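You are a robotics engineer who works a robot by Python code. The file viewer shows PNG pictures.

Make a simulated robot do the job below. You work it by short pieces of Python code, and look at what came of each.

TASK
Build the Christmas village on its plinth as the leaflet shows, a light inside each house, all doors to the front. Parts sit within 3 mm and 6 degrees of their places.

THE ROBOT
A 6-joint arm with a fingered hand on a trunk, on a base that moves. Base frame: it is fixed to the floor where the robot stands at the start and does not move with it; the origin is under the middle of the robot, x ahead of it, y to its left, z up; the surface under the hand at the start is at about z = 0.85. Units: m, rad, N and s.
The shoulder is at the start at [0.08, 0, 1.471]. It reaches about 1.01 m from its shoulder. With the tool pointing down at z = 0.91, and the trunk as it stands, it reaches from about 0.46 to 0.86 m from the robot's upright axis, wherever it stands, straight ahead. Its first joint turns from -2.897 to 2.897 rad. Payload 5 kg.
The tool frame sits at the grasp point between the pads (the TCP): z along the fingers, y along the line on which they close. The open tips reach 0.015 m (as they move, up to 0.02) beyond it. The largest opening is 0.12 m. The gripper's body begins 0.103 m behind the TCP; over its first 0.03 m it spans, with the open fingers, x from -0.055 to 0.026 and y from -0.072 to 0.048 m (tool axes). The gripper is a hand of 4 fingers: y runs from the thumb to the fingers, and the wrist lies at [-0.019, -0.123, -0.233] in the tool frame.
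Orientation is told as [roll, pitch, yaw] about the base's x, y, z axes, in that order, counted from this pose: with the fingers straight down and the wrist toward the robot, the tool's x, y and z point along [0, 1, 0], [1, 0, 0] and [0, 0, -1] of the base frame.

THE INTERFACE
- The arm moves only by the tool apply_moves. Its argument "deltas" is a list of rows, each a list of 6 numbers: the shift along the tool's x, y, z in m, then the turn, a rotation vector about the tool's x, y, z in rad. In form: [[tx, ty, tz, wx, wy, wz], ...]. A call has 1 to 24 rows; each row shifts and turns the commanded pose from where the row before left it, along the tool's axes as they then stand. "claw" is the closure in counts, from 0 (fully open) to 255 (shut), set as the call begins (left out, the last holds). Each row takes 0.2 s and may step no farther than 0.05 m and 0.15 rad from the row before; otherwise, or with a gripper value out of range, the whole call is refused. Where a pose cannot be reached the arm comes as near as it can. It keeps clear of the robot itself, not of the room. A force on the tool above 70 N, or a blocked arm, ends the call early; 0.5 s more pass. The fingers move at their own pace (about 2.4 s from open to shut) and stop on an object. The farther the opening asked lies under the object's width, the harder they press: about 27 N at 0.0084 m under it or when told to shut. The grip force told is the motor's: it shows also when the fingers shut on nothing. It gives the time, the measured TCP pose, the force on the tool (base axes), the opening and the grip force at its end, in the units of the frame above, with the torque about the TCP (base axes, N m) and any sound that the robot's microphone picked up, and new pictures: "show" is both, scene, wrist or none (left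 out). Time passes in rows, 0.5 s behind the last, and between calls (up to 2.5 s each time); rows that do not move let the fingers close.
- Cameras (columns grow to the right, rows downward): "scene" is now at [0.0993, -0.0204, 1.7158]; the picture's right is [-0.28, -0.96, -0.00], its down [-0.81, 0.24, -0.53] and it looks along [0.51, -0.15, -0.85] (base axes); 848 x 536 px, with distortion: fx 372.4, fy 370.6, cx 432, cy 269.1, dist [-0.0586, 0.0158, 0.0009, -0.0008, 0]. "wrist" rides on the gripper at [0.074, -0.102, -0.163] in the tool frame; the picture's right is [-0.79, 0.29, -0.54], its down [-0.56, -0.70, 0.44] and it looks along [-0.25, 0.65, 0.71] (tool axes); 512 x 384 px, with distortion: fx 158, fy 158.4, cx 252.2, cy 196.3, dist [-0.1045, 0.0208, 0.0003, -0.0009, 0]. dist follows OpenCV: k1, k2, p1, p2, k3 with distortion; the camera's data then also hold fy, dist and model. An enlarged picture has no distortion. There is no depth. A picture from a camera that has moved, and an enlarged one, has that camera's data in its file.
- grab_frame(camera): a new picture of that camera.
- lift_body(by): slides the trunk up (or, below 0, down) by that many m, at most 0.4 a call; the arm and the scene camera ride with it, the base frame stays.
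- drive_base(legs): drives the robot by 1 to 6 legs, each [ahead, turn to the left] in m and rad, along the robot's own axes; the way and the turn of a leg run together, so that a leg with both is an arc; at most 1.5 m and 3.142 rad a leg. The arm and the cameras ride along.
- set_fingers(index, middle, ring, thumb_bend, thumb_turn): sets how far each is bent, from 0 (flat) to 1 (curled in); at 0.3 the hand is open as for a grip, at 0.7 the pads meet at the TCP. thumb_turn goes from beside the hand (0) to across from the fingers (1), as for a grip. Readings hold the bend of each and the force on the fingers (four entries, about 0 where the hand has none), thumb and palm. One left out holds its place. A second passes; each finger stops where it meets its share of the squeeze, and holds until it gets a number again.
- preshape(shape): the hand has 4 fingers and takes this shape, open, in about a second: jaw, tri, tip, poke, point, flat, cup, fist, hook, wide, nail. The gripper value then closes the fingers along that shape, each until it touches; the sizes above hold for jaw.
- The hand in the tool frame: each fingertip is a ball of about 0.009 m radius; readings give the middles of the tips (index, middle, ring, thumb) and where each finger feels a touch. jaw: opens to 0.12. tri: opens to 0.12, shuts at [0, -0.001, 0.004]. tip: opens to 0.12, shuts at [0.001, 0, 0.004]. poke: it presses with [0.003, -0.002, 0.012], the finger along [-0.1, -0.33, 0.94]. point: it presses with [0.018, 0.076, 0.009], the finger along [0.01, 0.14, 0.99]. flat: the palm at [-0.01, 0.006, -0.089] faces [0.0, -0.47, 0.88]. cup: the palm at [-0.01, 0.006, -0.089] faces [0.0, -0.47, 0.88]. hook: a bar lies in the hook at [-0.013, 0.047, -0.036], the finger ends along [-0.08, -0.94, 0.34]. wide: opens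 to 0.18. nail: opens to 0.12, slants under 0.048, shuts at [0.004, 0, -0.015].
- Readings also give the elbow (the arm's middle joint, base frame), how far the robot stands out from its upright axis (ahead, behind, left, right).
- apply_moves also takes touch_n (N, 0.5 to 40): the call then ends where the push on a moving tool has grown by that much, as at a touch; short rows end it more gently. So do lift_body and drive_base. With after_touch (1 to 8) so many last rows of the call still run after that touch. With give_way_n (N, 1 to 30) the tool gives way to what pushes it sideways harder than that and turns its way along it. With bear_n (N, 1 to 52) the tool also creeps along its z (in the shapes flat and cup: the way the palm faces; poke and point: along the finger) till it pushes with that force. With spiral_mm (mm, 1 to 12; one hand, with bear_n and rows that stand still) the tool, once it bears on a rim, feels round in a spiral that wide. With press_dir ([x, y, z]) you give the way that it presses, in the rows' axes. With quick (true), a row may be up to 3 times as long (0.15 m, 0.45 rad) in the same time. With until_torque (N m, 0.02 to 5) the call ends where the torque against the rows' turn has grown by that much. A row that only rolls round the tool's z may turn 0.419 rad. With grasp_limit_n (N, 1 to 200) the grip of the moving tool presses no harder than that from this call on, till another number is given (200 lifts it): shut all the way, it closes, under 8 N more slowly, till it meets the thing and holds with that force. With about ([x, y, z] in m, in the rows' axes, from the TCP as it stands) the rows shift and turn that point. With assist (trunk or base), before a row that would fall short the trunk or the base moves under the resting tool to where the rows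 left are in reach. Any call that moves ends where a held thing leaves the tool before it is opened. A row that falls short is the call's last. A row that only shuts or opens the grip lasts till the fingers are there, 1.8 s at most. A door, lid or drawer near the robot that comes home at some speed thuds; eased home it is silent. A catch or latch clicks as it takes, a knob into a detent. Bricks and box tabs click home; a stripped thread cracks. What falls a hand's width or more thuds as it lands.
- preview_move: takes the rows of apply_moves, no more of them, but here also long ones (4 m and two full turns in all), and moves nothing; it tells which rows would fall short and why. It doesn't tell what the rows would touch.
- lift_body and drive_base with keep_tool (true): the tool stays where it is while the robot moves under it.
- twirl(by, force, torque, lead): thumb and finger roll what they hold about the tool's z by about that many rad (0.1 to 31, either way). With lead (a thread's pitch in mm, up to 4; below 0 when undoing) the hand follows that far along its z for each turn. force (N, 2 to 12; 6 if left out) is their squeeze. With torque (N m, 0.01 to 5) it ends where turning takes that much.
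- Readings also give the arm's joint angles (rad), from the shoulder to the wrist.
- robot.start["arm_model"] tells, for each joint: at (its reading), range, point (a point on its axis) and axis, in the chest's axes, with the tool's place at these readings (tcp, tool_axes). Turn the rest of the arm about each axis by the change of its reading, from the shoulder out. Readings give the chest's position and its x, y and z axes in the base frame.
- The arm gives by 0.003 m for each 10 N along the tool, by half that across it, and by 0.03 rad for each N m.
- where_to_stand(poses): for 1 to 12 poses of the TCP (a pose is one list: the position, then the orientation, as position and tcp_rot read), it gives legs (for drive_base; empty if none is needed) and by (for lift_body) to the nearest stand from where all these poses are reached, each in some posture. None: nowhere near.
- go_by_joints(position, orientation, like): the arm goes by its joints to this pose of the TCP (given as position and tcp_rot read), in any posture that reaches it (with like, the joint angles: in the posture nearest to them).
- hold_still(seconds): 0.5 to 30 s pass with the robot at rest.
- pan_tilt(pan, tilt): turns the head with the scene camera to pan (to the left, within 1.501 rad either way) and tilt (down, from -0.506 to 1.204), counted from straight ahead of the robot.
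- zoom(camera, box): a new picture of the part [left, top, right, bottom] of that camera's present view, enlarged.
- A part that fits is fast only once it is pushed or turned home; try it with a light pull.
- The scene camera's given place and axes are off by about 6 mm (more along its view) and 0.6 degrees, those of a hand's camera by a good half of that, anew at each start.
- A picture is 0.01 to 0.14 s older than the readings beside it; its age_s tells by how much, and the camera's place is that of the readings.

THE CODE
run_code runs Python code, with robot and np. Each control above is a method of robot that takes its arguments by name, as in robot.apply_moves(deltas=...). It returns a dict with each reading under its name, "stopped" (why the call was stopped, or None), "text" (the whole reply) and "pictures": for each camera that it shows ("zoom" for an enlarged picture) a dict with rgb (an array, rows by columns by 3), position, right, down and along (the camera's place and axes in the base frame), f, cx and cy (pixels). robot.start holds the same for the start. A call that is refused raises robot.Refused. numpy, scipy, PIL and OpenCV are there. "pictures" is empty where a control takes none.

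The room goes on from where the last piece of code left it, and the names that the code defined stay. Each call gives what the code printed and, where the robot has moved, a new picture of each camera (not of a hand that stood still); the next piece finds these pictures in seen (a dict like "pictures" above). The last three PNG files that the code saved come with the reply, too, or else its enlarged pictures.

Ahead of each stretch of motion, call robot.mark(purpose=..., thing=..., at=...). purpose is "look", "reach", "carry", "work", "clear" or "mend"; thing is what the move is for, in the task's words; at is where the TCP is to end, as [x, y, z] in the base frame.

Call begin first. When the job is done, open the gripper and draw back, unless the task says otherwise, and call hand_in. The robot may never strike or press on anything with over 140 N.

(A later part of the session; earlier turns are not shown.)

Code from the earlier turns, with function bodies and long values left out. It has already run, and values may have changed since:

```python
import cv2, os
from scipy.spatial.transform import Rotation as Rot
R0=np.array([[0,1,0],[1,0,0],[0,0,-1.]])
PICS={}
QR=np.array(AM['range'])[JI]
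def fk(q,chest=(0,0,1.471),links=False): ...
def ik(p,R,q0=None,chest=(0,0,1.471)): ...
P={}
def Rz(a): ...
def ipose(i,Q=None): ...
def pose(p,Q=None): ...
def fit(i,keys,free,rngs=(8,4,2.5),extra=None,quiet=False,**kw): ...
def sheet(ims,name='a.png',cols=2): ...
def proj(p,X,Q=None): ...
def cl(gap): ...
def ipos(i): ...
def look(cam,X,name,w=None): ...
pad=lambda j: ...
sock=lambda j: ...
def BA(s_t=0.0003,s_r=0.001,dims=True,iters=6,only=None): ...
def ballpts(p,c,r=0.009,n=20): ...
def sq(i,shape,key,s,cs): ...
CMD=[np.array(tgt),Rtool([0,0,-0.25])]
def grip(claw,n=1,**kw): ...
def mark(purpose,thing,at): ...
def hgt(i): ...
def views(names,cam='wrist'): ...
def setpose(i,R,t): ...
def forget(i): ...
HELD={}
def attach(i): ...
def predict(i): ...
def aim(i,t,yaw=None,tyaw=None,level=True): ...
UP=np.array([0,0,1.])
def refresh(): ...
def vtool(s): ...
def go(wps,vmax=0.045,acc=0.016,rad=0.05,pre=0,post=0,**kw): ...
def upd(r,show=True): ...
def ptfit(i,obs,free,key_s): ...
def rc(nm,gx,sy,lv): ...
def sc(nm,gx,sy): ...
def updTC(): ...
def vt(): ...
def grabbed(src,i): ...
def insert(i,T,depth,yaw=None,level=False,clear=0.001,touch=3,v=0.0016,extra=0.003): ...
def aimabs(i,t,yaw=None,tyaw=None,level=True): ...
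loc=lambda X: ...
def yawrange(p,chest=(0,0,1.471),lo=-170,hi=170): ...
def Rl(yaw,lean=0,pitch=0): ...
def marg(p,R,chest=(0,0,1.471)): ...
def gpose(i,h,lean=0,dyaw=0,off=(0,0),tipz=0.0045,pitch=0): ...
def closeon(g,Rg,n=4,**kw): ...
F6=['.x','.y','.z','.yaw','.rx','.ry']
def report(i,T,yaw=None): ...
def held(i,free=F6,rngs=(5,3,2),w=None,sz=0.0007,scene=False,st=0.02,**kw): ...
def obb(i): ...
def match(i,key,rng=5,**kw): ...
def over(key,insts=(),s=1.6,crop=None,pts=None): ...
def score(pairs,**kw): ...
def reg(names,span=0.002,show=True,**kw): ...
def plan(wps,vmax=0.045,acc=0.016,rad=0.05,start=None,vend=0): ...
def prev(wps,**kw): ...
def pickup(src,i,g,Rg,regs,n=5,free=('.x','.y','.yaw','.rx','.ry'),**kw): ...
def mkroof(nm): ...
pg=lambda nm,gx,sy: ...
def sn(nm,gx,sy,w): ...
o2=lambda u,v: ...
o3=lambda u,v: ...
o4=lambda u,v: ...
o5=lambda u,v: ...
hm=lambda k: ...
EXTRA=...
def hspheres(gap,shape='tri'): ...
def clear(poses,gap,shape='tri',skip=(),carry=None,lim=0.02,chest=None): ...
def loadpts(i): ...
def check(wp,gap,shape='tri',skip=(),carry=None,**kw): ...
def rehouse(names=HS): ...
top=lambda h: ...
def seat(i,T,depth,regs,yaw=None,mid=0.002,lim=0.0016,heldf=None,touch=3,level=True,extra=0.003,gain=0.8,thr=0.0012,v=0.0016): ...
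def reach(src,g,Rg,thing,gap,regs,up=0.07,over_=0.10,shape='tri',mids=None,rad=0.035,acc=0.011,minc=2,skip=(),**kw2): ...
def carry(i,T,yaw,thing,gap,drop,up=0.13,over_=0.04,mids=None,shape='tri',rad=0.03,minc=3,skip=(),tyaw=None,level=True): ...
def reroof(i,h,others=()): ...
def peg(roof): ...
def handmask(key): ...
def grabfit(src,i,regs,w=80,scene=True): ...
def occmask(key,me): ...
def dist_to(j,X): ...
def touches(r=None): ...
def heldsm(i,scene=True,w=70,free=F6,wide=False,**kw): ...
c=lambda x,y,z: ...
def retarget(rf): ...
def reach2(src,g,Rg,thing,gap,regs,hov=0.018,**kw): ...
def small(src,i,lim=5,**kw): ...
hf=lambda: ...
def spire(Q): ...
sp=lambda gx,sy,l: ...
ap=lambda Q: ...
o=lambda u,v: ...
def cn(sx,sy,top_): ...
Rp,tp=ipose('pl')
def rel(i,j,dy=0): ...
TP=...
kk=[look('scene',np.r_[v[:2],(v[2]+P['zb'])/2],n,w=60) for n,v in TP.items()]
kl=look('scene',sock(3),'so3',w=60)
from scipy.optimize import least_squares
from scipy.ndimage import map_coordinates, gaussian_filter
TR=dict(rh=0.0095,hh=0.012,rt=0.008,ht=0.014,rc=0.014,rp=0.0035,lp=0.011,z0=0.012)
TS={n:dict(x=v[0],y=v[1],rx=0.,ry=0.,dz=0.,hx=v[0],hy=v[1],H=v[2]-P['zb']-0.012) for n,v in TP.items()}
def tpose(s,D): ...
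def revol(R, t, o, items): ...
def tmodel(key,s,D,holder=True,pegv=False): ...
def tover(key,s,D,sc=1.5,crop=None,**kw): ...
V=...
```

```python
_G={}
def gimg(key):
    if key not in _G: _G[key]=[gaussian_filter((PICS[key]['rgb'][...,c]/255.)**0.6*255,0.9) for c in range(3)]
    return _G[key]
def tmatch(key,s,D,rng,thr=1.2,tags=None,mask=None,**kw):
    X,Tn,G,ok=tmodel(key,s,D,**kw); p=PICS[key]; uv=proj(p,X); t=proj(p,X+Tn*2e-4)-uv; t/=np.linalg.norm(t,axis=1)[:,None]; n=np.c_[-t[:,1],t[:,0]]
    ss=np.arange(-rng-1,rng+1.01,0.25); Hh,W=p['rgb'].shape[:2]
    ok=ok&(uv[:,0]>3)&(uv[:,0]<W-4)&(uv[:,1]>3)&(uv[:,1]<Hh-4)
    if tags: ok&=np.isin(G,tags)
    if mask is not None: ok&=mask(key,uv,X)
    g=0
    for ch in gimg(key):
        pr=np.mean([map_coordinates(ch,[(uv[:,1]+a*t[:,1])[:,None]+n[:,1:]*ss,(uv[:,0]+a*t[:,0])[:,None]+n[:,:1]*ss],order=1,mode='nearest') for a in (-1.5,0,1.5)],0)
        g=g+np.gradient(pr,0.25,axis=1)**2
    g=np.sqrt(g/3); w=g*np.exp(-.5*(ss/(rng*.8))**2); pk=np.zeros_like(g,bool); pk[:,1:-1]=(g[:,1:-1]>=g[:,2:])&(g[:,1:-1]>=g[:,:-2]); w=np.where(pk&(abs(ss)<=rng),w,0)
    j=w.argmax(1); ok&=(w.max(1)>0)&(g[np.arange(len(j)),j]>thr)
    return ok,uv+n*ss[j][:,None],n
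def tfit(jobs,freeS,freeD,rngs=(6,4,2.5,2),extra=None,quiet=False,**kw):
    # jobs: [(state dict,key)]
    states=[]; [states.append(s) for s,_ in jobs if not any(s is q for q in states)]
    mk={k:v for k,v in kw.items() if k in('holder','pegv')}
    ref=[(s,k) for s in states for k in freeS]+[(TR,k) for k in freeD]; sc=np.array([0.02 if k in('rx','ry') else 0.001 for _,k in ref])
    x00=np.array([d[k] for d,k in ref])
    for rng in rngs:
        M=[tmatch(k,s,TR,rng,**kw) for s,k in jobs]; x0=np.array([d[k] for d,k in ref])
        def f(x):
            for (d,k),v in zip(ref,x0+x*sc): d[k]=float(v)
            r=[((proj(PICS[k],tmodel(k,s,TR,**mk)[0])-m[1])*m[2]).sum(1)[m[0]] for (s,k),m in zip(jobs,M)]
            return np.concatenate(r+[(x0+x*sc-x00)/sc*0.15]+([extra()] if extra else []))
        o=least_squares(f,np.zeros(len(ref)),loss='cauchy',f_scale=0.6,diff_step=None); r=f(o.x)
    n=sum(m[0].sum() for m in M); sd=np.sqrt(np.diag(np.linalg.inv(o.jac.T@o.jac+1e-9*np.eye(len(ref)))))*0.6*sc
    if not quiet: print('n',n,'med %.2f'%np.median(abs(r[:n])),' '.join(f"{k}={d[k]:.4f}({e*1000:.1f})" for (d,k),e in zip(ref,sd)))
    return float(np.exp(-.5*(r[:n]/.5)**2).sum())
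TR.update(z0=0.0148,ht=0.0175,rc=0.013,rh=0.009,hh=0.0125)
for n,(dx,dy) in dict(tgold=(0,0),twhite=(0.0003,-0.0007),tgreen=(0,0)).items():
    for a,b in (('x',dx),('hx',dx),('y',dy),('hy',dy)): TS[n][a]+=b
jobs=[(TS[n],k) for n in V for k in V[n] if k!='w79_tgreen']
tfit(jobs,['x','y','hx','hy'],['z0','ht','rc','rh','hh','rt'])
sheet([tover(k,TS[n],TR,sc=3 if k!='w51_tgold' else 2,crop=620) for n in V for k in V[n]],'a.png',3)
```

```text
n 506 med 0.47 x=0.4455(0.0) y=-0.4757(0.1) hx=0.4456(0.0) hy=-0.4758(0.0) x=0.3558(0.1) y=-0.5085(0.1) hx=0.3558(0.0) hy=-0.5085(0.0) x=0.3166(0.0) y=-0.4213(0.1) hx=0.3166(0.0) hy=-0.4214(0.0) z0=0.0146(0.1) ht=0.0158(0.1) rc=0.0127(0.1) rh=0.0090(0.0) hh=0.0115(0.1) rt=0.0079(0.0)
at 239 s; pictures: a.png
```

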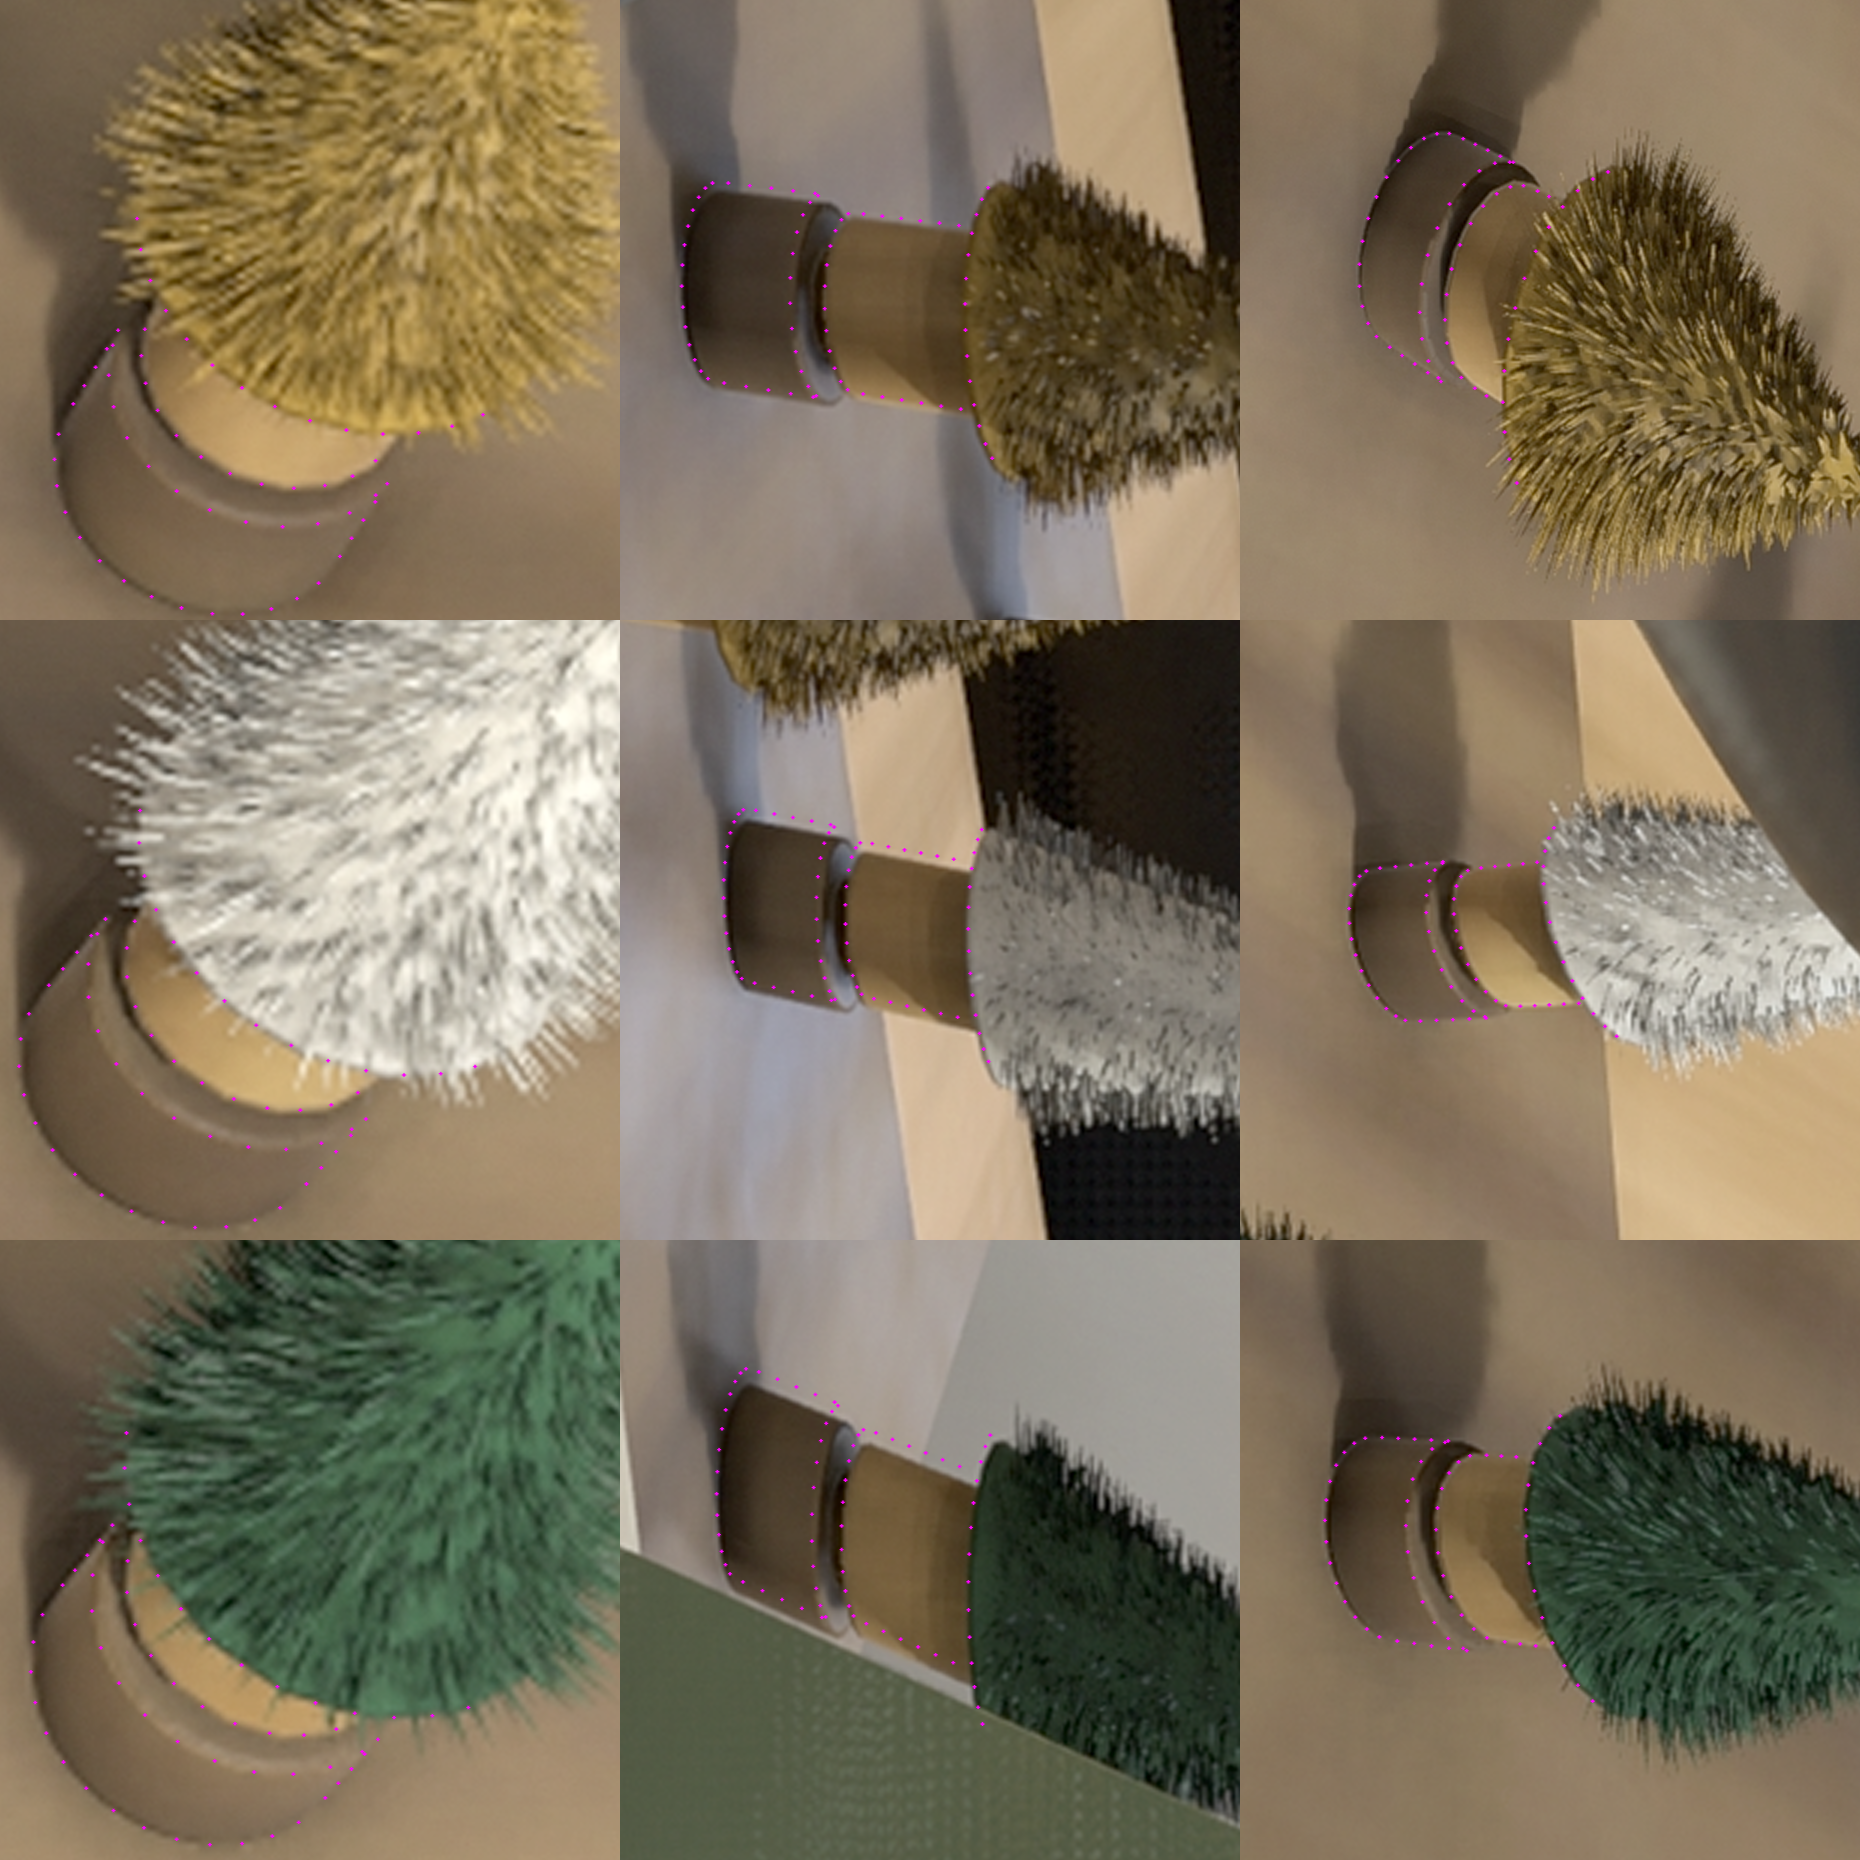

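```python
for n in TS: TS[n]['H']=TP[n][2]-P['zb']-TR['z0']; EXTRA[n]=(np.array([TS[n]['x'],TS[n]['y']]),0.016,TP[n][2])
print({n:round(TS[n]['H'],4) for n in TS})
VIL=['Rd','Wh','Bl','G','Rr_','Wr','Br','Gr','To','C1','C2','C3','SP','pl']
def treedist(X,base_,H):
    a=X-base_; r=np.hypot(a[:,0],a[:,1]); z=a[:,2]
    def sd(p,q):
        p,q=np.array(p),np.array(q); v=q-p; f=np.clip(((r-p[0])*v[0]+(z-p[1])*v[1])/(v@v),0,1); return np.hypot(r-p[0]-f*v[0],z-p[1]-f*v[1])
    d=np.minimum(sd((0,.016),(.0135,.016)),sd((.0135,.016),(0,H))); ins=(z>.016)&(r<.0135*(H-z)/(H-.016))
    return np.where(ins,-d,d)
def evalg(j,n,yaw,lean,h,gap=0.04):
    R=Rl(yaw,lean); b=sock(j)+0.001*UP; p=b+h*UP-R@np.array([0,0,.004]); nm,C,r=hspheres(gap,'tip'); X=C@R.T+p
    d={k:(dist_to(k,X)-r) for k in VIL}; k=min(d,key=lambda k:d[k].min())
    nm2,C2_,r2=hspheres(0.022,'tip'); sel=C2_[:,2]<-0.03; dt=(treedist(C2_@R.T+p,b,TS[n]['H'])-r2)[sel].min()
    q,e=ik(p,R,chest=(0,0,1.471)); m=np.minimum(q-QR[:,0],QR[:,1]-q)
    return d[k].min(),k,nm[d[k].argmin()],dt,e,m.min(),q
for yd in (-120,-105,-90,-75,-60,-45,0,30,45,60,75,90):
    for lean in ((-60,-45,-35,-25) if yd<0 else (0,15) if yd==0 else (25,35,45,55)):
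        s=f"{yd:4d} {lean:4d} "
        for j,n in ((1,'tgreen'),(2,'twhite'),(3,'tgold')):
            c,k,part,dt,e,m,q=evalg(j,n,P['pl.yaw']+np.radians(yd),lean,0.021)
            s+=f"| {c*1000:4.0f} {k:3s} {part:5s} t{dt*1000:3.0f} e{e*1000:3.0f} m{m:.2f} "
        print(s)
```

```text
{'tgold': np.float64(0.054), 'twhite': np.float64(0.0932), 'tgreen': np.float64(0.0687)}
[[-2.8623  2.8623]
 [-1.1519  2.1642]
 [ 0.0349  2.5656]
 [-2.8623  2.8623]
 [-2.0071  2.0071]
 [-3.002   3.002 ]] (p, R, q0=None, chest=(0, 0, 1.471))
-120  -60 |   -7 Rd  thumb t 19 e 43 m0.00 |   -7 Wh  thumb t 17 e  0 m0.02 |   -7 Bl  thumb t 20 e  0 m0.14 
-120  -45 |   -7 Rd  thumb t 16 e 45 m0.00 |   -7 Wh  thumb t 14 e  0 m0.00 |   -7 Bl  thumb t 18 e  0 m0.25 
-120  -35 |   -7 Rd  thumb t 13 e 57 m0.00 |   -7 Wh  thumb t 11 e 14 m0.00 |   -7 Bl  thumb t 16 e  0 m0.16 
-120  -25 |   -7 Rd  thumb t 10 e 72 m0.00 |   -7 Wh  thumb t  8 e 33 m0.00 |   -7 Bl  thumb t 13 e  0 m0.06 
-105  -60 |   -1 Rd  thumb t 19 e  0 m0.01 |   -2 Wh  thumb t 17 e  0 m0.12 |   -0 Bl  thumb t 20 e  0 m0.23 
-105  -45 |   -1 Rd  thumb t 16 e  0 m0.00 |   -2 Wh  thumb t 14 e  0 m0.21 |   -0 Bl  thumb t 18 e  0 m0.52 
-105  -35 |   -1 Rd  thumb t 13 e 16 m0.00 |   -2 Wh  thumb t 11 e  0 m0.13 |   -0 Bl  thumb t 16 e  0 m0.39 
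-105  -25 |   -1 Rd  thumb t 10 e 35 m0.00 |   -2 Wh  thumb t  8 e  0 m0.03 |   -0 Bl  thumb t 13 e  0 m0.25 
 -90  -60 |    7 Rd  thumb t 19 e  0 m0.12 |    6 Wh  thumb t 17 e  0 m0.20 |    7 G   fing  t 20 e  0 m0.38 
 -90  -45 |    7 Rd  thumb t 16 e  0 m0.20 |    6 Wh  thumb t 14 e  0 m0.47 |    7 G   fing  t 18 e  0 m0.48 
 -90  -35 |    7 Rd  thumb t 13 e  0 m0.12 |    6 Wh  thumb t 11 e  0 m0.36 |    7 G   fing  t 16 e  0 m0.44 
 -90  -25 |    7 Rd  thumb t 10 e  0 m0.02 |    6 Wh  thumb t  8 e  0 m0.23 |    7 Bl  thumb t 13 e  0 m0.44 
 -75  -60 |    0 Wh  fing  t 19 e  0 m0.22 |   -0 Bl  fing  t 17 e  0 m0.34 |   -1 G   fing  t 20 e  0 m0.57 
 -75  -45 |    0 Wh  fing  t 16 e  0 m0.44 |   -0 Bl  fing  t 14 e  0 m0.47 |   -0 G   fing  t 18 e  0 m0.44 
 -75  -35 |    0 Wh  fing  t 13 e  0 m0.33 |   -0 Bl  fing  t 11 e  0 m0.43 |   -0 G   fing  t 16 e  0 m0.39 
 -75  -25 |    0 Wh  fing  t 10 e  0 m0.20 |   -0 Bl  fing  t  8 e  0 m0.43 |   -0 G   fing  t 13 e  0 m0.39 
 -60  -60 |   -6 Wh  fing  t 19 e  0 m0.36 |   -5 Bl  fing  t 17 e  0 m0.56 |   -5 G   fing  t 20 e  0 m0.58 
 -60  -45 |   -6 Wh  fing  t 16 e  0 m0.53 |   -5 Bl  fing  t 14 e  0 m0.43 |   -5 G   fing  t 18 e  0 m0.44 
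 -60  -35 |   -6 Wh  fing  t 13 e  0 m0.50 |   -5 Bl  fing  t 11 e  0 m0.38 |   -5 G   fing  t 16 e  0 m0.38 
 -60  -25 |   -6 Wh  fing  t 10 e  0 m0.41 |   -5 Bl  fing  t  8 e  0 m0.37 |   -6 G   fing  t 13 e  0 m0.36 
 -45  -60 |   -8 Wh  fing  t 19 e  0 m0.59 |   -8 Bl  fing  t 17 e  0 m0.57 |   -8 G   fing  t 20 e  0 m0.65 
 -45  -45 |  -10 Wh  fing  t 16 e  0 m0.48 |  -10 Bl  fing  t 14 e  0 m0.43 |  -10 G   fing  t 18 e  0 m0.49 
 -45  -35 |  -12 Wh  fing  t 13 e  0 m0.44 |  -12 Bl  fing  t 11 e  0 m0.37 |  -12 Gr  fing  t 16 e  0 m0.42 
 -45  -25 |  -13 Wr  fing  t 10 e  0 m0.44 |  -13 Bl  fing  t  8 e  0 m0.35 |  -13 Gr  fing  t 13 e  0 m0.37 
   0    0 |  -15 Wr  ring  t  6 e  0 m0.42 |  -16 Bl  ring  t  1 e  0 m0.35 |   -9 Gr  ring  t 10 e  0 m0.40 
   0   15 |    1 Wr  ring  t  2 e  0 m0.47 |  -11 Br  ring  t -6 e  0 m0.38 |    2 Bl  fing  t 11 e  0 m0.37 
  30   25 |  -13 Rr_ fing  t  6 e  0 m0.45 |  -13 Wr  fing  t -3 e  0 m0.34 |  -15 Br  fing  t 13 e  0 m0.36 
  30   35 |  -13 Rr_ fing  t 10 e  0 m0.50 |  -16 Wr  mid   t -4 e  0 m0.37 |  -16 Bl  mid   t 16 e  0 m0.36 
  30   45 |  -15 Rr_ mid   t 13 e  0 m0.59 |  -16 Wr  mid   t  4 e  0 m0.43 |  -16 Br  ring  t 18 e  0 m0.39 
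  30   55 |  -13 Rr_ fing  t 18 e  0 m0.66 |  -16 Wr  ring  t 14 e  0 m0.51 |  -16 Br  ring  t 20 e  0 m0.46 
  45   25 |  -13 Rr_ fing  t  6 e  0 m0.41 |  -16 Wr  mid   t -3 e  0 m0.34 |  -16 Bl  mid   t 13 e  0 m0.40 
  45   35 |  -12 Rr_ fing  t 10 e  0 m0.43 |  -12 Wh  fing  t -4 e  0 m0.35 |  -16 Br  ring  t 16 e  0 m0.38 
  45   45 |  -10 Rd  fing  t 13 e  0 m0.49 |  -11 Wh  fing  t  4 e  0 m0.38 |  -13 Br  ring  t 18 e  0 m0.39 
  45   55 |   -9 Rd  fing  t 18 e  0 m0.58 |  -10 Wh  fing  t 14 e  0 m0.45 |   -8 Bl  fing  t 20 e  0 m0.44 
  60   25 |   -6 Rd  fing  t  6 e  0 m0.40 |   -9 Wr  mid   t -3 e  0 m0.37 |  -16 Br  ring  t 13 e  0 m0.46 
  60   35 |   -6 Rd  fing  t 10 e  0 m0.40 |   -6 Wr  ring  t -4 e  0 m0.36 |  -13 Br  ring  t 16 e  0 m0.42 
  60   45 |   -6 Rd  fing  t 13 e  0 m0.44 |   -6 Wh  fing  t  4 e  0 m0.37 |   -6 Bl  fing  t 18 e  0 m0.43 
  60   55 |   -6 Rd  fing  t 18 e  0 m0.50 |   -6 Wh  fing  t 14 e  0 m0.43 |   -6 Bl  fing  t 20 e  0 m0.47 
  75   25 |   -0 Rd  fing  t  6 e  0 m0.42 |   -6 Wr  ring  t -3 e  0 m0.43 |  -16 Br  ring  t 13 e  0 m0.30 
  75   35 |   -0 Rd  fing  t 10 e  0 m0.40 |   -6 Wr  ring  t -4 e  0 m0.40 |   -4 Br  ring  t 16 e  0 m0.44 
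  75   45 |   -0 Rd  fing  t 13 e  0 m0.42 |   -1 Wh  fing  t  4 e  0 m0.41 |   -0 Bl  fing  t 18 e  0 m0.50 
  75   55 |   -0 Rd  fing  t 18 e  0 m0.47 |   -2 Wh  fing  t 14 e  0 m0.45 |   -0 Bl  fing  t 20 e  0 m0.52 
  90   25 |    5 Rr_ ring  t  6 e  0 m0.48 |   -8 Wr  ring  t -3 e  0 m0.31 |   -7 Br  ring  t 13 e  0 m0.12 
  90   35 |    5 Rr_ ring  t 10 e  0 m0.44 |    4 Wr  ring  t -4 e  0 m0.46 |    5 Br  ring  t 16 e  0 m0.22 
  90   45 |    7 Rd  fing  t 13 e  0 m0.44 |    6 Wh  fing  t  4 e  0 m0.48 |    7 G   thumb t 18 e  0 m0.32 
  90   55 |    7 Rd  fing  t 18 e  0 m0.48 |    6 Wh  fing  t 14 e  0 m0.51 |    7 G   thumb t 20 e  0 m0.39
at 239 s; pictures: none, as the robot has not moved
```

```python
def rowsto(wps,start=None):
    p,R=start or CMD; out=[]
    for q,S in wps:
        out.append(list(R.T@(q-p))+list(Rot.from_matrix(R.T@S).as_rotvec())); p,R=q,S
    return out
def tg(b,yd,lean,h=0.021):
    R=Rl(P['pl.yaw']+np.radians(yd),lean); return b+h*UP-R@np.array([0,0,.004]),R
tb=lambda n:np.array([TS[n]['x'],TS[n]['y'],P['zb']+TR['z0']])
def rpy(R): return list(Rot.from_matrix(R@R0.T).as_euler('xyz'))
for yd,lean in ((90,55),(90,48),(-90,-55)):
    for nm_,b in [('s1',sock(1)),('s2',sock(2)),('s3',sock(3)),('green',tb('tgreen')),('white',tb('twhite')),('gold',tb('tgold'))]:
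        p,R=tg(b,yd,lean); q,e=ik(p,R); L=fk(q,(0,0,1.471),True)[1]
        w=robot.where_to_stand(poses=[list(p)+rpy(R)])
        print(yd,lean,nm_,np.round(q,2),'e%.1f'%(e*1e3),'elb',np.round(L[2],2),'wr',np.round(L[4],2),w['text'].split('\n')[0][:100] if w else w)
```

```text
90 55 s1 [ 0.24 -0.44  2.08  0.76 -0.78 -2.06] e0.0 elb [-0.05  0.03  1.09] wr [ 0.28 -0.05  1.07] legs: [[-0.075, 0.0]]
90 55 s2 [ 0.86 -0.39  2.05  1.04 -1.29 -2.49] e0.0 elb [0.   0.09 1.08] wr [ 0.23 -0.17  1.07] legs: [[-0.075, 0.0]]
90 55 s3 [ 1.21 -0.22  1.92  1.1  -1.62 -2.62] e0.0 elb [0.06 0.05 1.07] wr [ 0.18 -0.27  1.07] legs: []
90 55 green [ 1.53  0.21  1.38  1.08 -1.85 -2.86] e0.0 elb [ 0.09 -0.12  1.08] wr [ 0.1  -0.46  1.05] legs: []
90 55 white [ 1.46  0.47  0.99  1.07 -1.73 -2.95] e0.0 elb [ 0.1  -0.22  1.13] wr [ 0.14 -0.55  1.05] legs: []
90 55 gold [ 1.29  0.42  1.07  1.09 -1.59 -2.84] e0.0 elb [ 0.14 -0.19  1.12] wr [ 0.23 -0.52  1.05] legs: []
90 48 s1 [ 0.25 -0.39  2.11  0.68 -0.94 -1.9 ] e0.0 elb [-0.03  0.03  1.08] wr [ 0.3  -0.06  1.09] legs: [[-0.075, 0.0]]
90 48 s2 [ 0.82 -0.34  2.08  0.94 -1.37 -2.31] e0.0 elb [0.01 0.07 1.07] wr [ 0.24 -0.18  1.09] legs: []
90 48 s3 [ 1.16 -0.18  1.95  1.01 -1.66 -2.47] e0.0 elb [0.07 0.03 1.06] wr [ 0.2  -0.28  1.09] legs: []
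90 48 green [ 1.49  0.23  1.42  1.   -1.87 -2.75] e0.0 elb [ 0.09 -0.13  1.08] wr [ 0.12 -0.47  1.07] legs: []
90 48 white [ 1.43  0.49  1.02  0.98 -1.75 -2.83] e0.0 elb [ 0.11 -0.22  1.13] wr [ 0.16 -0.56  1.07] legs: [[0.0, -1.571], [0.075, 0.0], [0.0, 1.571]]
90 48 gold [ 1.26  0.45  1.08  1.   -1.62 -2.72] e0.0 elb [ 0.14 -0.2   1.12] wr [ 0.25 -0.53  1.07] legs: []
-90 -55 s1 [-0.6  -0.12  1.74 -1.1  -1.75  2.78] e0.0 elb [ 0.07 -0.01  1.06] wr [0.35 0.19 1.04] legs: []
-90 -55 s2 [-0.29 -0.36  1.94 -1.09 -1.45  2.67] e0.0 elb [-0.02 -0.03  1.08] wr [0.3  0.07 1.04] legs: [[-0.075, 0.0]]
-90 -55 s3 [ 0.21 -0.49  2.01 -1.02 -0.99  2.46] e0.0 elb [-0.07  0.03  1.09] wr [ 0.26 -0.04  1.04] legs: [[0.0, -0.785], [-0.1061, 0.0], [0.0, 0.785]]
-90 -55 green [ 1.17 -0.32  1.84  0.07 -0.43  1.1 ] e0.0 elb [0.05 0.08 1.07] wr [ 0.18 -0.23  1.02] legs: []
-90 -55 white [ 1.17 -0.09  1.64  0.05 -0.46  1.12] e0.0 elb [ 0.08 -0.    1.06] wr [ 0.21 -0.32  1.02] legs: []
-90 -55 gold [ 0.9  -0.04  1.6  -0.45 -0.52  1.68] e0.0 elb [ 0.09 -0.02  1.06] wr [ 0.3  -0.28  1.02] legs: []
at 239 s; pictures: scene, wrist
```

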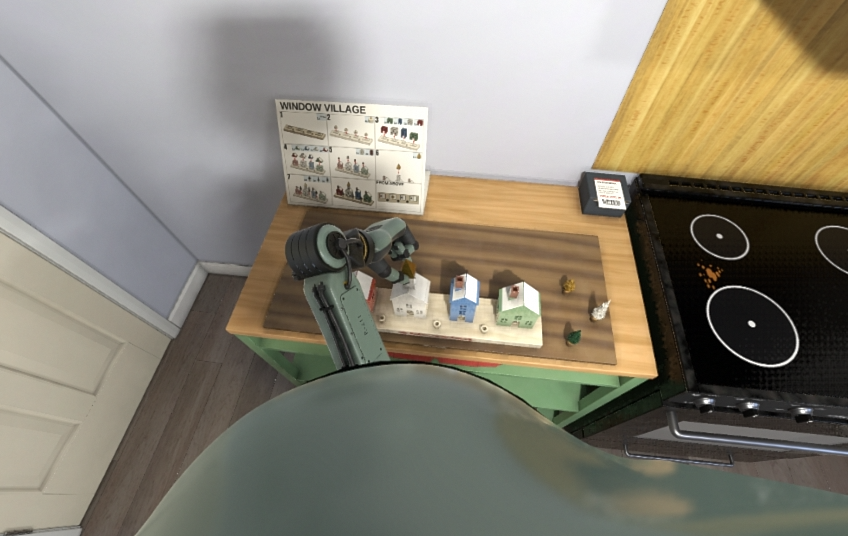

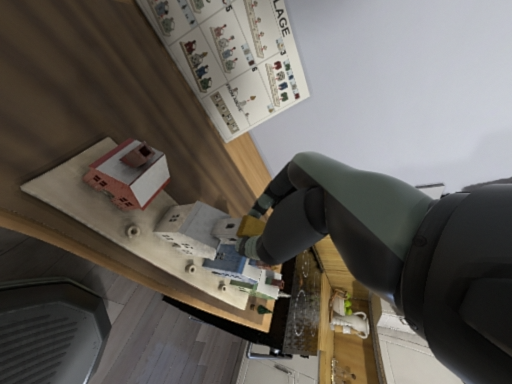

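```python
for ch in [(0,0,1.471),(0,0,1.55),(-0.08,0,1.471),(-0.11,0,1.471)]:
    print(ch)
    for lean in (45,52):
        for nm_,b,yd in [('s1',sock(1),90),('s1+',sock(1)+.03*UP,90),('s2',sock(2),90),('s3',sock(3),90),('green',tb('tgreen'),45),('white',tb('twhite'),45),('gold',tb('tgold'),45)]:
            p,R=tg(b,yd,lean); q,e=ik(p,R,chest=ch); L=fk(q,ch,True)[1]
            print('  ',lean,nm_,np.round(q,2),'e%.1f'%(e*1e3),'elb',np.round(L[2]-ch,3))
p,R=tg(sock(1),90,52)
print(robot.preview_move(deltas=rowsto([(CMD[0]+[0,0,0.04],CMD[1]),(tg(sock(3),90,52)[0]+0.06*UP,R),(tg(sock(2),90,52)[0]+0.03*UP,R),(p+0.03*UP,R),(p,R)]))['text'].split('\nfingertips')[0])
```

```text
(0, 0, 1.471)
   45 s1 [ 0.26 -0.36  2.12  0.65 -1.01 -1.84] e0.0 elb [-0.025  0.028 -0.394]
   45 s1+ [ 0.26 -0.35  2.2   0.62 -1.09 -1.78] e0.0 elb [-0.022  0.027 -0.395]
   45 s2 [ 0.81 -0.32  2.09  0.91 -1.41 -2.24] e0.0 elb [ 0.017  0.065 -0.399]
   45 s3 [ 1.14 -0.16  1.96  0.98 -1.69 -2.41] e0.0 elb [ 0.068  0.025 -0.408]
   45 green [ 1.37 -0.12  1.86  0.84 -1.22 -2.12] e0.0 elb [ 0.078  0.01  -0.409]
   45 white [ 1.32  0.11  1.6   0.82 -1.17 -2.1 ] e0.0 elb [ 0.1   -0.081 -0.4  ]
   45 gold [ 1.1   0.11  1.6   0.71 -1.01 -1.92] e0.0 elb [ 0.118 -0.075 -0.4  ]
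   52 s1 [ 0.24 -0.42  2.1   0.72 -0.85 -1.99] e0.0 elb [-0.046  0.032 -0.388]
   52 s1+ [ 0.24 -0.42  2.18  0.68 -0.92 -1.91] e0.0 elb [-0.045  0.031 -0.388]
   52 s2 [ 0.84 -0.37  2.06  1.   -1.32 -2.41] e0.0 elb [ 0.006  0.083 -0.394]
   52 s3 [ 1.19 -0.2   1.94  1.06 -1.63 -2.55] e0.0 elb [ 0.063  0.041 -0.406]
   52 green [ 1.39 -0.17  1.85  0.92 -1.11 -2.28] e0.0 elb [ 0.074  0.031 -0.408]
   52 white [ 1.33  0.06  1.61  0.9  -1.06 -2.25] e0.0 elb [ 0.095 -0.06  -0.404]
   52 gold [ 1.09  0.06  1.6   0.78 -0.88 -2.06] e0.0 elb [ 0.109 -0.056 -0.404]
(0, 0, 1.55)
   45 s1 [ 0.26 -0.36  1.88  0.77 -0.84 -2.03] e0.0 elb [-0.022  0.027 -0.395]
   45 s1+ [ 0.26 -0.36  1.97  0.72 -0.9  -1.95] e0.0 elb [-0.025  0.028 -0.394]
   45 s2 [ 0.81 -0.31  1.85  0.95 -1.27 -2.43] e0.0 elb [ 0.019  0.064 -0.399]
   45 s3 [ 1.14 -0.16  1.73  0.97 -1.56 -2.6 ] e0.0 elb [ 0.069  0.025 -0.408]
   45 green [ 1.37 -0.11  1.61  0.92 -1.07 -2.31] e0.0 elb [ 0.079  0.005 -0.409]
   45 white [ 1.32  0.13  1.35  0.92 -1.01 -2.31] e0.0 elb [ 0.102 -0.088 -0.399]
   45 gold [ 1.1   0.13  1.34  0.83 -0.84 -2.13] e0.0 elb [ 0.122 -0.081 -0.399]
   52 s1 [ 0.24 -0.4   1.85  0.89 -0.69 -2.22] e0.0 elb [-0.038  0.029 -0.391]
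   52 s1+ [ 0.24 -0.41  1.95  0.82 -0.75 -2.12] e0.0 elb [-0.043  0.031 -0.389]
   52 s2 [ 0.84 -0.35  1.82  1.06 -1.2  -2.61] e0.0 elb [ 0.012  0.077 -0.396]
   52 s3 [ 1.19 -0.19  1.69  1.06 -1.52 -2.75] e0.0 elb [ 0.065  0.037 -0.407]
   52 green [ 1.39 -0.15  1.59  1.04 -0.98 -2.5 ] e0.0 elb [ 0.076  0.021 -0.408]
   52 white [ 1.33  0.09  1.34  1.03 -0.92 -2.48] e0.0 elb [ 0.098 -0.072 -0.402]
   52 gold [ 1.09  0.09  1.33  0.95 -0.73 -2.31] e0.0 elb [ 0.114 -0.066 -0.402]
(-0.08, 0, 1.471)
   45 s1 [ 0.19 -0.17  1.96  0.59 -1.01 -1.75] e0.0 elb [ 0.051  0.006 -0.408]
   45 s1+ [ 0.19 -0.16  2.04  0.56 -1.08 -1.69] e0.0 elb [ 0.056  0.005 -0.408]
   45 s2 [ 0.62 -0.16  1.96  0.83 -1.28 -2.1 ] e0.0 elb [ 0.057  0.017 -0.408]
   45 s3 [ 0.93 -0.06  1.86  0.94 -1.52 -2.29] e0.0 elb [ 0.088 -0.011 -0.409]
   45 green [ 1.15 -0.06  1.8   0.73 -1.07 -1.95] e0.0 elb [ 0.086 -0.013 -0.409]
   45 white [ 1.15  0.18  1.52  0.74 -1.03 -1.98] e0.0 elb [ 0.125 -0.1   -0.394]
   45 gold [ 0.95  0.22  1.46  0.62 -0.89 -1.8 ] e0.0 elb [ 0.154 -0.102 -0.389]
   52 s1 [ 0.18 -0.22  1.95  0.64 -0.85 -1.87] e0.0 elb [ 0.029  0.009 -0.406]
   52 s1+ [ 0.18 -0.21  2.03  0.6  -0.92 -1.81] e0.0 elb [ 0.032  0.009 -0.406]
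   52 s2 [ 0.64 -0.22  1.95  0.92 -1.17 -2.25] e0.0 elb [ 0.039  0.03  -0.406]
   52 s3 [ 0.97 -0.11  1.85  1.02 -1.45 -2.44] e0.0 elb [ 0.076  0.005 -0.409]
   52 green [ 1.15 -0.11  1.79  0.8  -0.93 -2.1 ] e0.0 elb [ 0.077  0.007 -0.409]
   52 white [ 1.15  0.12  1.53  0.82 -0.91 -2.12] e0.0 elb [ 0.116 -0.081 -0.399]
   52 gold [ 0.93  0.17  1.47  0.67 -0.76 -1.92] e0.0 elb [ 0.143 -0.085 -0.395]
(-0.11, 0, 1.471)
   45 s1 [ 0.18 -0.09  1.89  0.58 -1.   -1.73] e0.0 elb [ 0.08   0.    -0.409]
   45 s1+ [ 0.18 -0.08  1.97  0.55 -1.08 -1.68] e0.0 elb [ 0.085 -0.001 -0.409]
   45 s2 [ 0.57 -0.1   1.9   0.81 -1.25 -2.06] e0.0 elb [ 0.077  0.002 -0.409]
   45 s3 [ 0.87 -0.02  1.81  0.92 -1.47 -2.25] e0.0 elb [ 0.1   -0.024 -0.408]
   45 green [ 1.08 -0.03  1.76  0.68 -1.02 -1.89] e0.0 elb [ 0.093 -0.024 -0.408]
   45 white [ 1.09  0.21  1.47  0.71 -0.99 -1.94] e0.0 elb [ 0.136 -0.109 -0.39 ]
   45 gold [ 0.9   0.27  1.39  0.59 -0.85 -1.76] e0.0 elb [ 0.17  -0.112 -0.383]
   52 s1 [ 0.16 -0.15  1.89  0.62 -0.85 -1.85] e0.0 elb [ 0.058  0.004 -0.408]
   52 s1+ [ 0.16 -0.14  1.97  0.58 -0.92 -1.79] e0.0 elb [ 0.061  0.003 -0.408]
   52 s2 [ 0.58 -0.16  1.89  0.89 -1.13 -2.21] e0.0 elb [ 0.058  0.014 -0.408]
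   52 s3 [ 0.9  -0.07  1.8   1.   -1.39 -2.4 ] e0.0 elb [ 0.087 -0.009 -0.409]
   52 green [ 1.07 -0.08  1.76  0.75 -0.88 -2.02] e0.0 elb [ 0.083 -0.005 -0.409]
   52 white [ 1.09  0.16  1.48  0.78 -0.86 -2.07] e0.0 elb [ 0.127 -0.09  -0.396]
   52 gold [ 0.88  0.21  1.41  0.63 -0.72 -1.87] e0.0 elb [ 0.159 -0.096 -0.389]
would fall short: row 2, 3, 4, 5 (row 2: the arm would meet the robot's body; short by 0.125 m and 0.925 rad; no clear posture reaches the last pose from here; it does with the base -0.1 m ahead and 0.0 to the left; it does with the tool turned by [-0.07, 0.436, -0.297] rad about the base axes; with assist the robot looks for a place from which the rows are in reach)
at 239 s; pictures: scene, wrist
```

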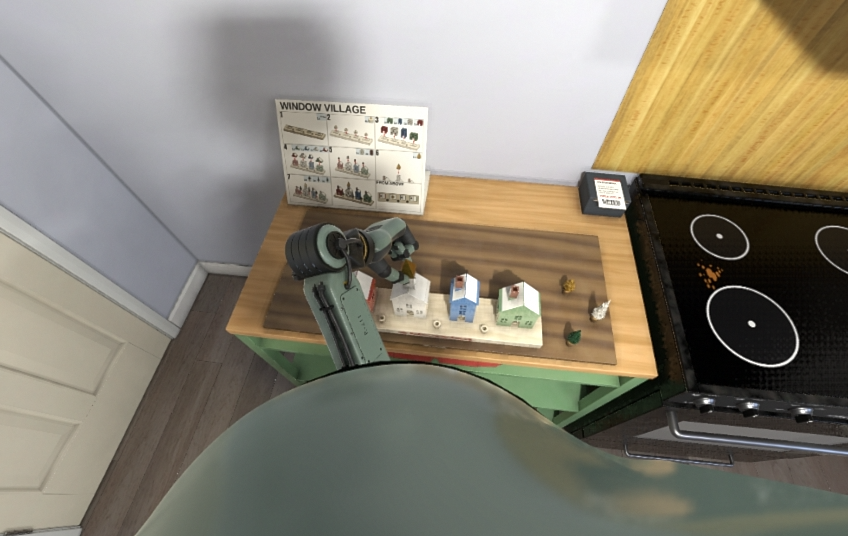

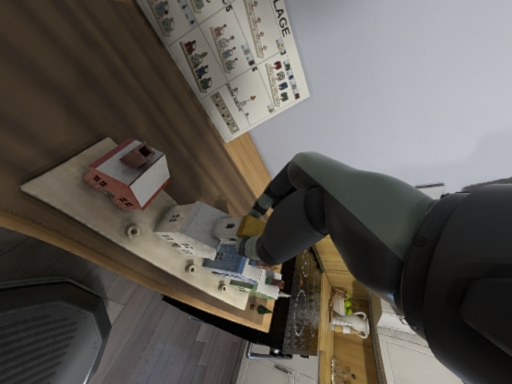

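```python
HELD.pop('SP',None)
yp_=P['pl.yaw']; Lp=Rz(yp_)@[0,1,0]; Bp=Rz(yp_)@[1,0,0]
Rr1=Rl(yp_+np.radians(8),33)
wp=[(CMD[0]+0.012*UP+0.007*Lp,CMD[1]),(CMD[0]+0.055*UP+0.05*Lp,Rr1)]
def spdist(X):
    R,t=ipose('SP'); a=(X-t)@R; m=np.maximum(abs(a[:,0]),abs(a[:,1])); k=0.015/0.04
    return np.maximum(np.maximum((m-(0.0486-a[:,2])*k)/np.hypot(1,k),m-0.015),-a[:,2])
rows,ps=plan(wp,vmax=0.02,acc=0.005,rad=0.01,start=tuple(CMD)); nm,C,r_=hspheres(0.044,'tip')
off=vt()[0]-CMD[0]
for p,R in [tuple(CMD)]+ps+[(ps[-1][0]-[s,0,0],ps[-1][1]) for s in (0.02,0.04,0.06,0.08,0.1,0.13)]:
    d=spdist(C@R.T+p+off)-r_; print(np.round(p,3),round(d.min()*1000,1),nm[d.argmin()],end=' | ')
check(wp,0.044,'tip',skip=('SP',),vmax=0.02,acc=0.005,rad=0.01); print(marg(*wp[-1]))
```

```text
[ 0.513 -0.081  1.056] 5.2 thumb | [ 0.514 -0.079  1.058] 5.2 thumb | [ 0.515 -0.076  1.065] 7.2 thumb | [ 0.518 -0.069  1.074] 10.3 thumb | [ 0.523 -0.058  1.085] 14.2 thumb | [ 0.527 -0.048  1.096] 22.9 thumb | [ 0.53  -0.04   1.104] 32.2 thumb | [ 0.532 -0.036  1.109] 37.7 thumb | [ 0.533 -0.034  1.111] 39.6 thumb | [ 0.513 -0.034  1.111] 39.8 thumb | [ 0.493 -0.034  1.111] 33.1 fing | [ 0.473 -0.034  1.111] 25.9 fing | [ 0.453 -0.034  1.111] 34.7 fing | [ 0.433 -0.034  1.111] 49.6 fing | [ 0.403 -0.034  1.111] 73.3 fing | 8 every row is in reach
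clearance {'To': (9, 'thumb', 0)}
e0.0 el2.22 w-1.90 r-0.80
at 239 s; pictures: scene, wrist
```

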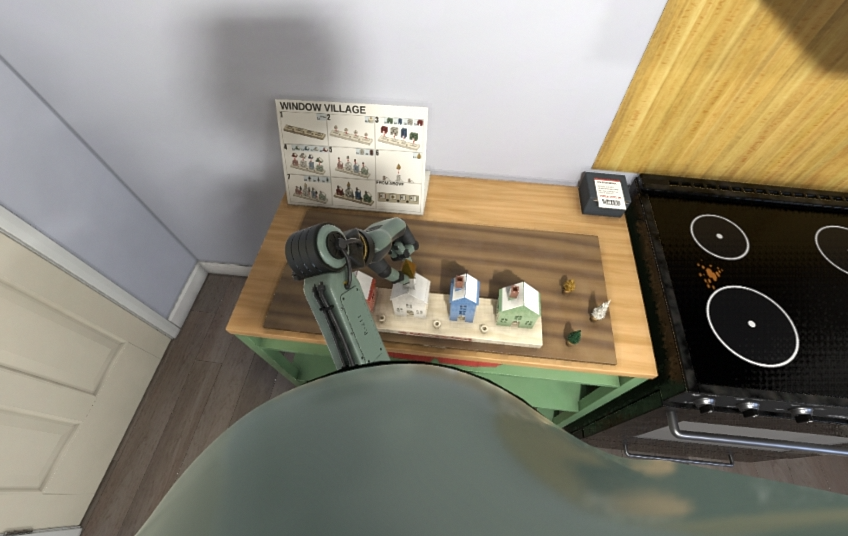

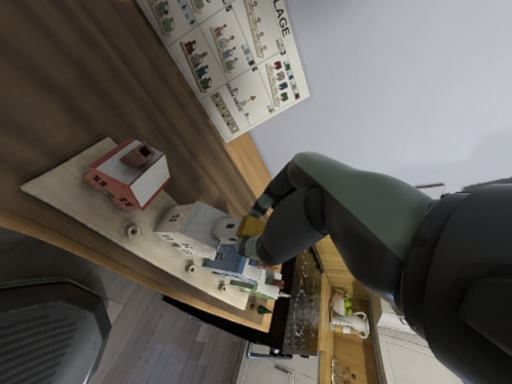

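```python
mark('clear','spire',wp[-1][0])
r=go(wp,vmax=0.02,acc=0.005,rad=0.01,pre=2,claw=cl(0.044))
prs=reg(['Wr','Wh','C1','Rr_'])
kw_=look('wrist',ipos('To')+0.04*UP,'Toz',w=80); ks_=look('scene',ipos('To')+0.035*UP,'Toz',w=70)
fit('SP',[kw_,ks_],F6,rngs=(6,4,2.5,2)); forget('SP'); fit('To',[kw_,ks_],['.x','.y','.yaw'],rngs=(4,2.5)); forget('To')
report('SP',top('To'),P['To.yaw']); print(rel('SP',2),rel('To',2))
sheet([over(kw_,['To','SP'],s=1.9),over(ks_,['To','SP'],s=1.15)],'a.png',2)
```

```text
st90 t=243.0 pos [ 0.5332 -0.0346  1.1105] rot [-0.576 -0.002 -0.262] F [0.0, -0.4, 1.1] gap 0.0433 grip 0.0 ff [0.0, 0.1, 0.0, 0.1, 0.0, 0.1] stop 
   rows 10 read-cmd mm [ 0.6 -0.1 -0.3] mrad [-0.6 -1.9 -1.5]
Traceback (most recent call last):
  File "code15", line 11, in locate
    ms=[m for m in (match(i,k,rng,**kw) for i,k in pairs if k) if m]; sd,med=solve(ms,ks,s0=max(.6,rng/6))
                   ^^^^^^^^^^^^^^^^^^^^^^^^^^^^^^^^^^^^^^^^^^^
  File "code15", line 11, in <genexpr>
    ms=[m for m in (match(i,k,rng,**kw) for i,k in pairs if k) if m]; sd,med=solve(ms,ks,s0=max(.6,rng/6))
                    ~~~~~^^^^^^^^^^^^^^
  File "code42", line 27, in match
    return _match(i,key,rng,**kw)
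  File "code116", line 3, in gimg
    if key not in _G: _G[key]=[gaussian_filter((PICS[key]['rgb'][...,c]/255.)**0.6*255,0.9) for c in range(3)]
       ^^^^^^^^^^^^^
TypeError: unhashable type: 'dict'
at 243 s; pictures: scene, wrist, 996_zoom.png, 997_zoom.png, 998_zoom.png
```

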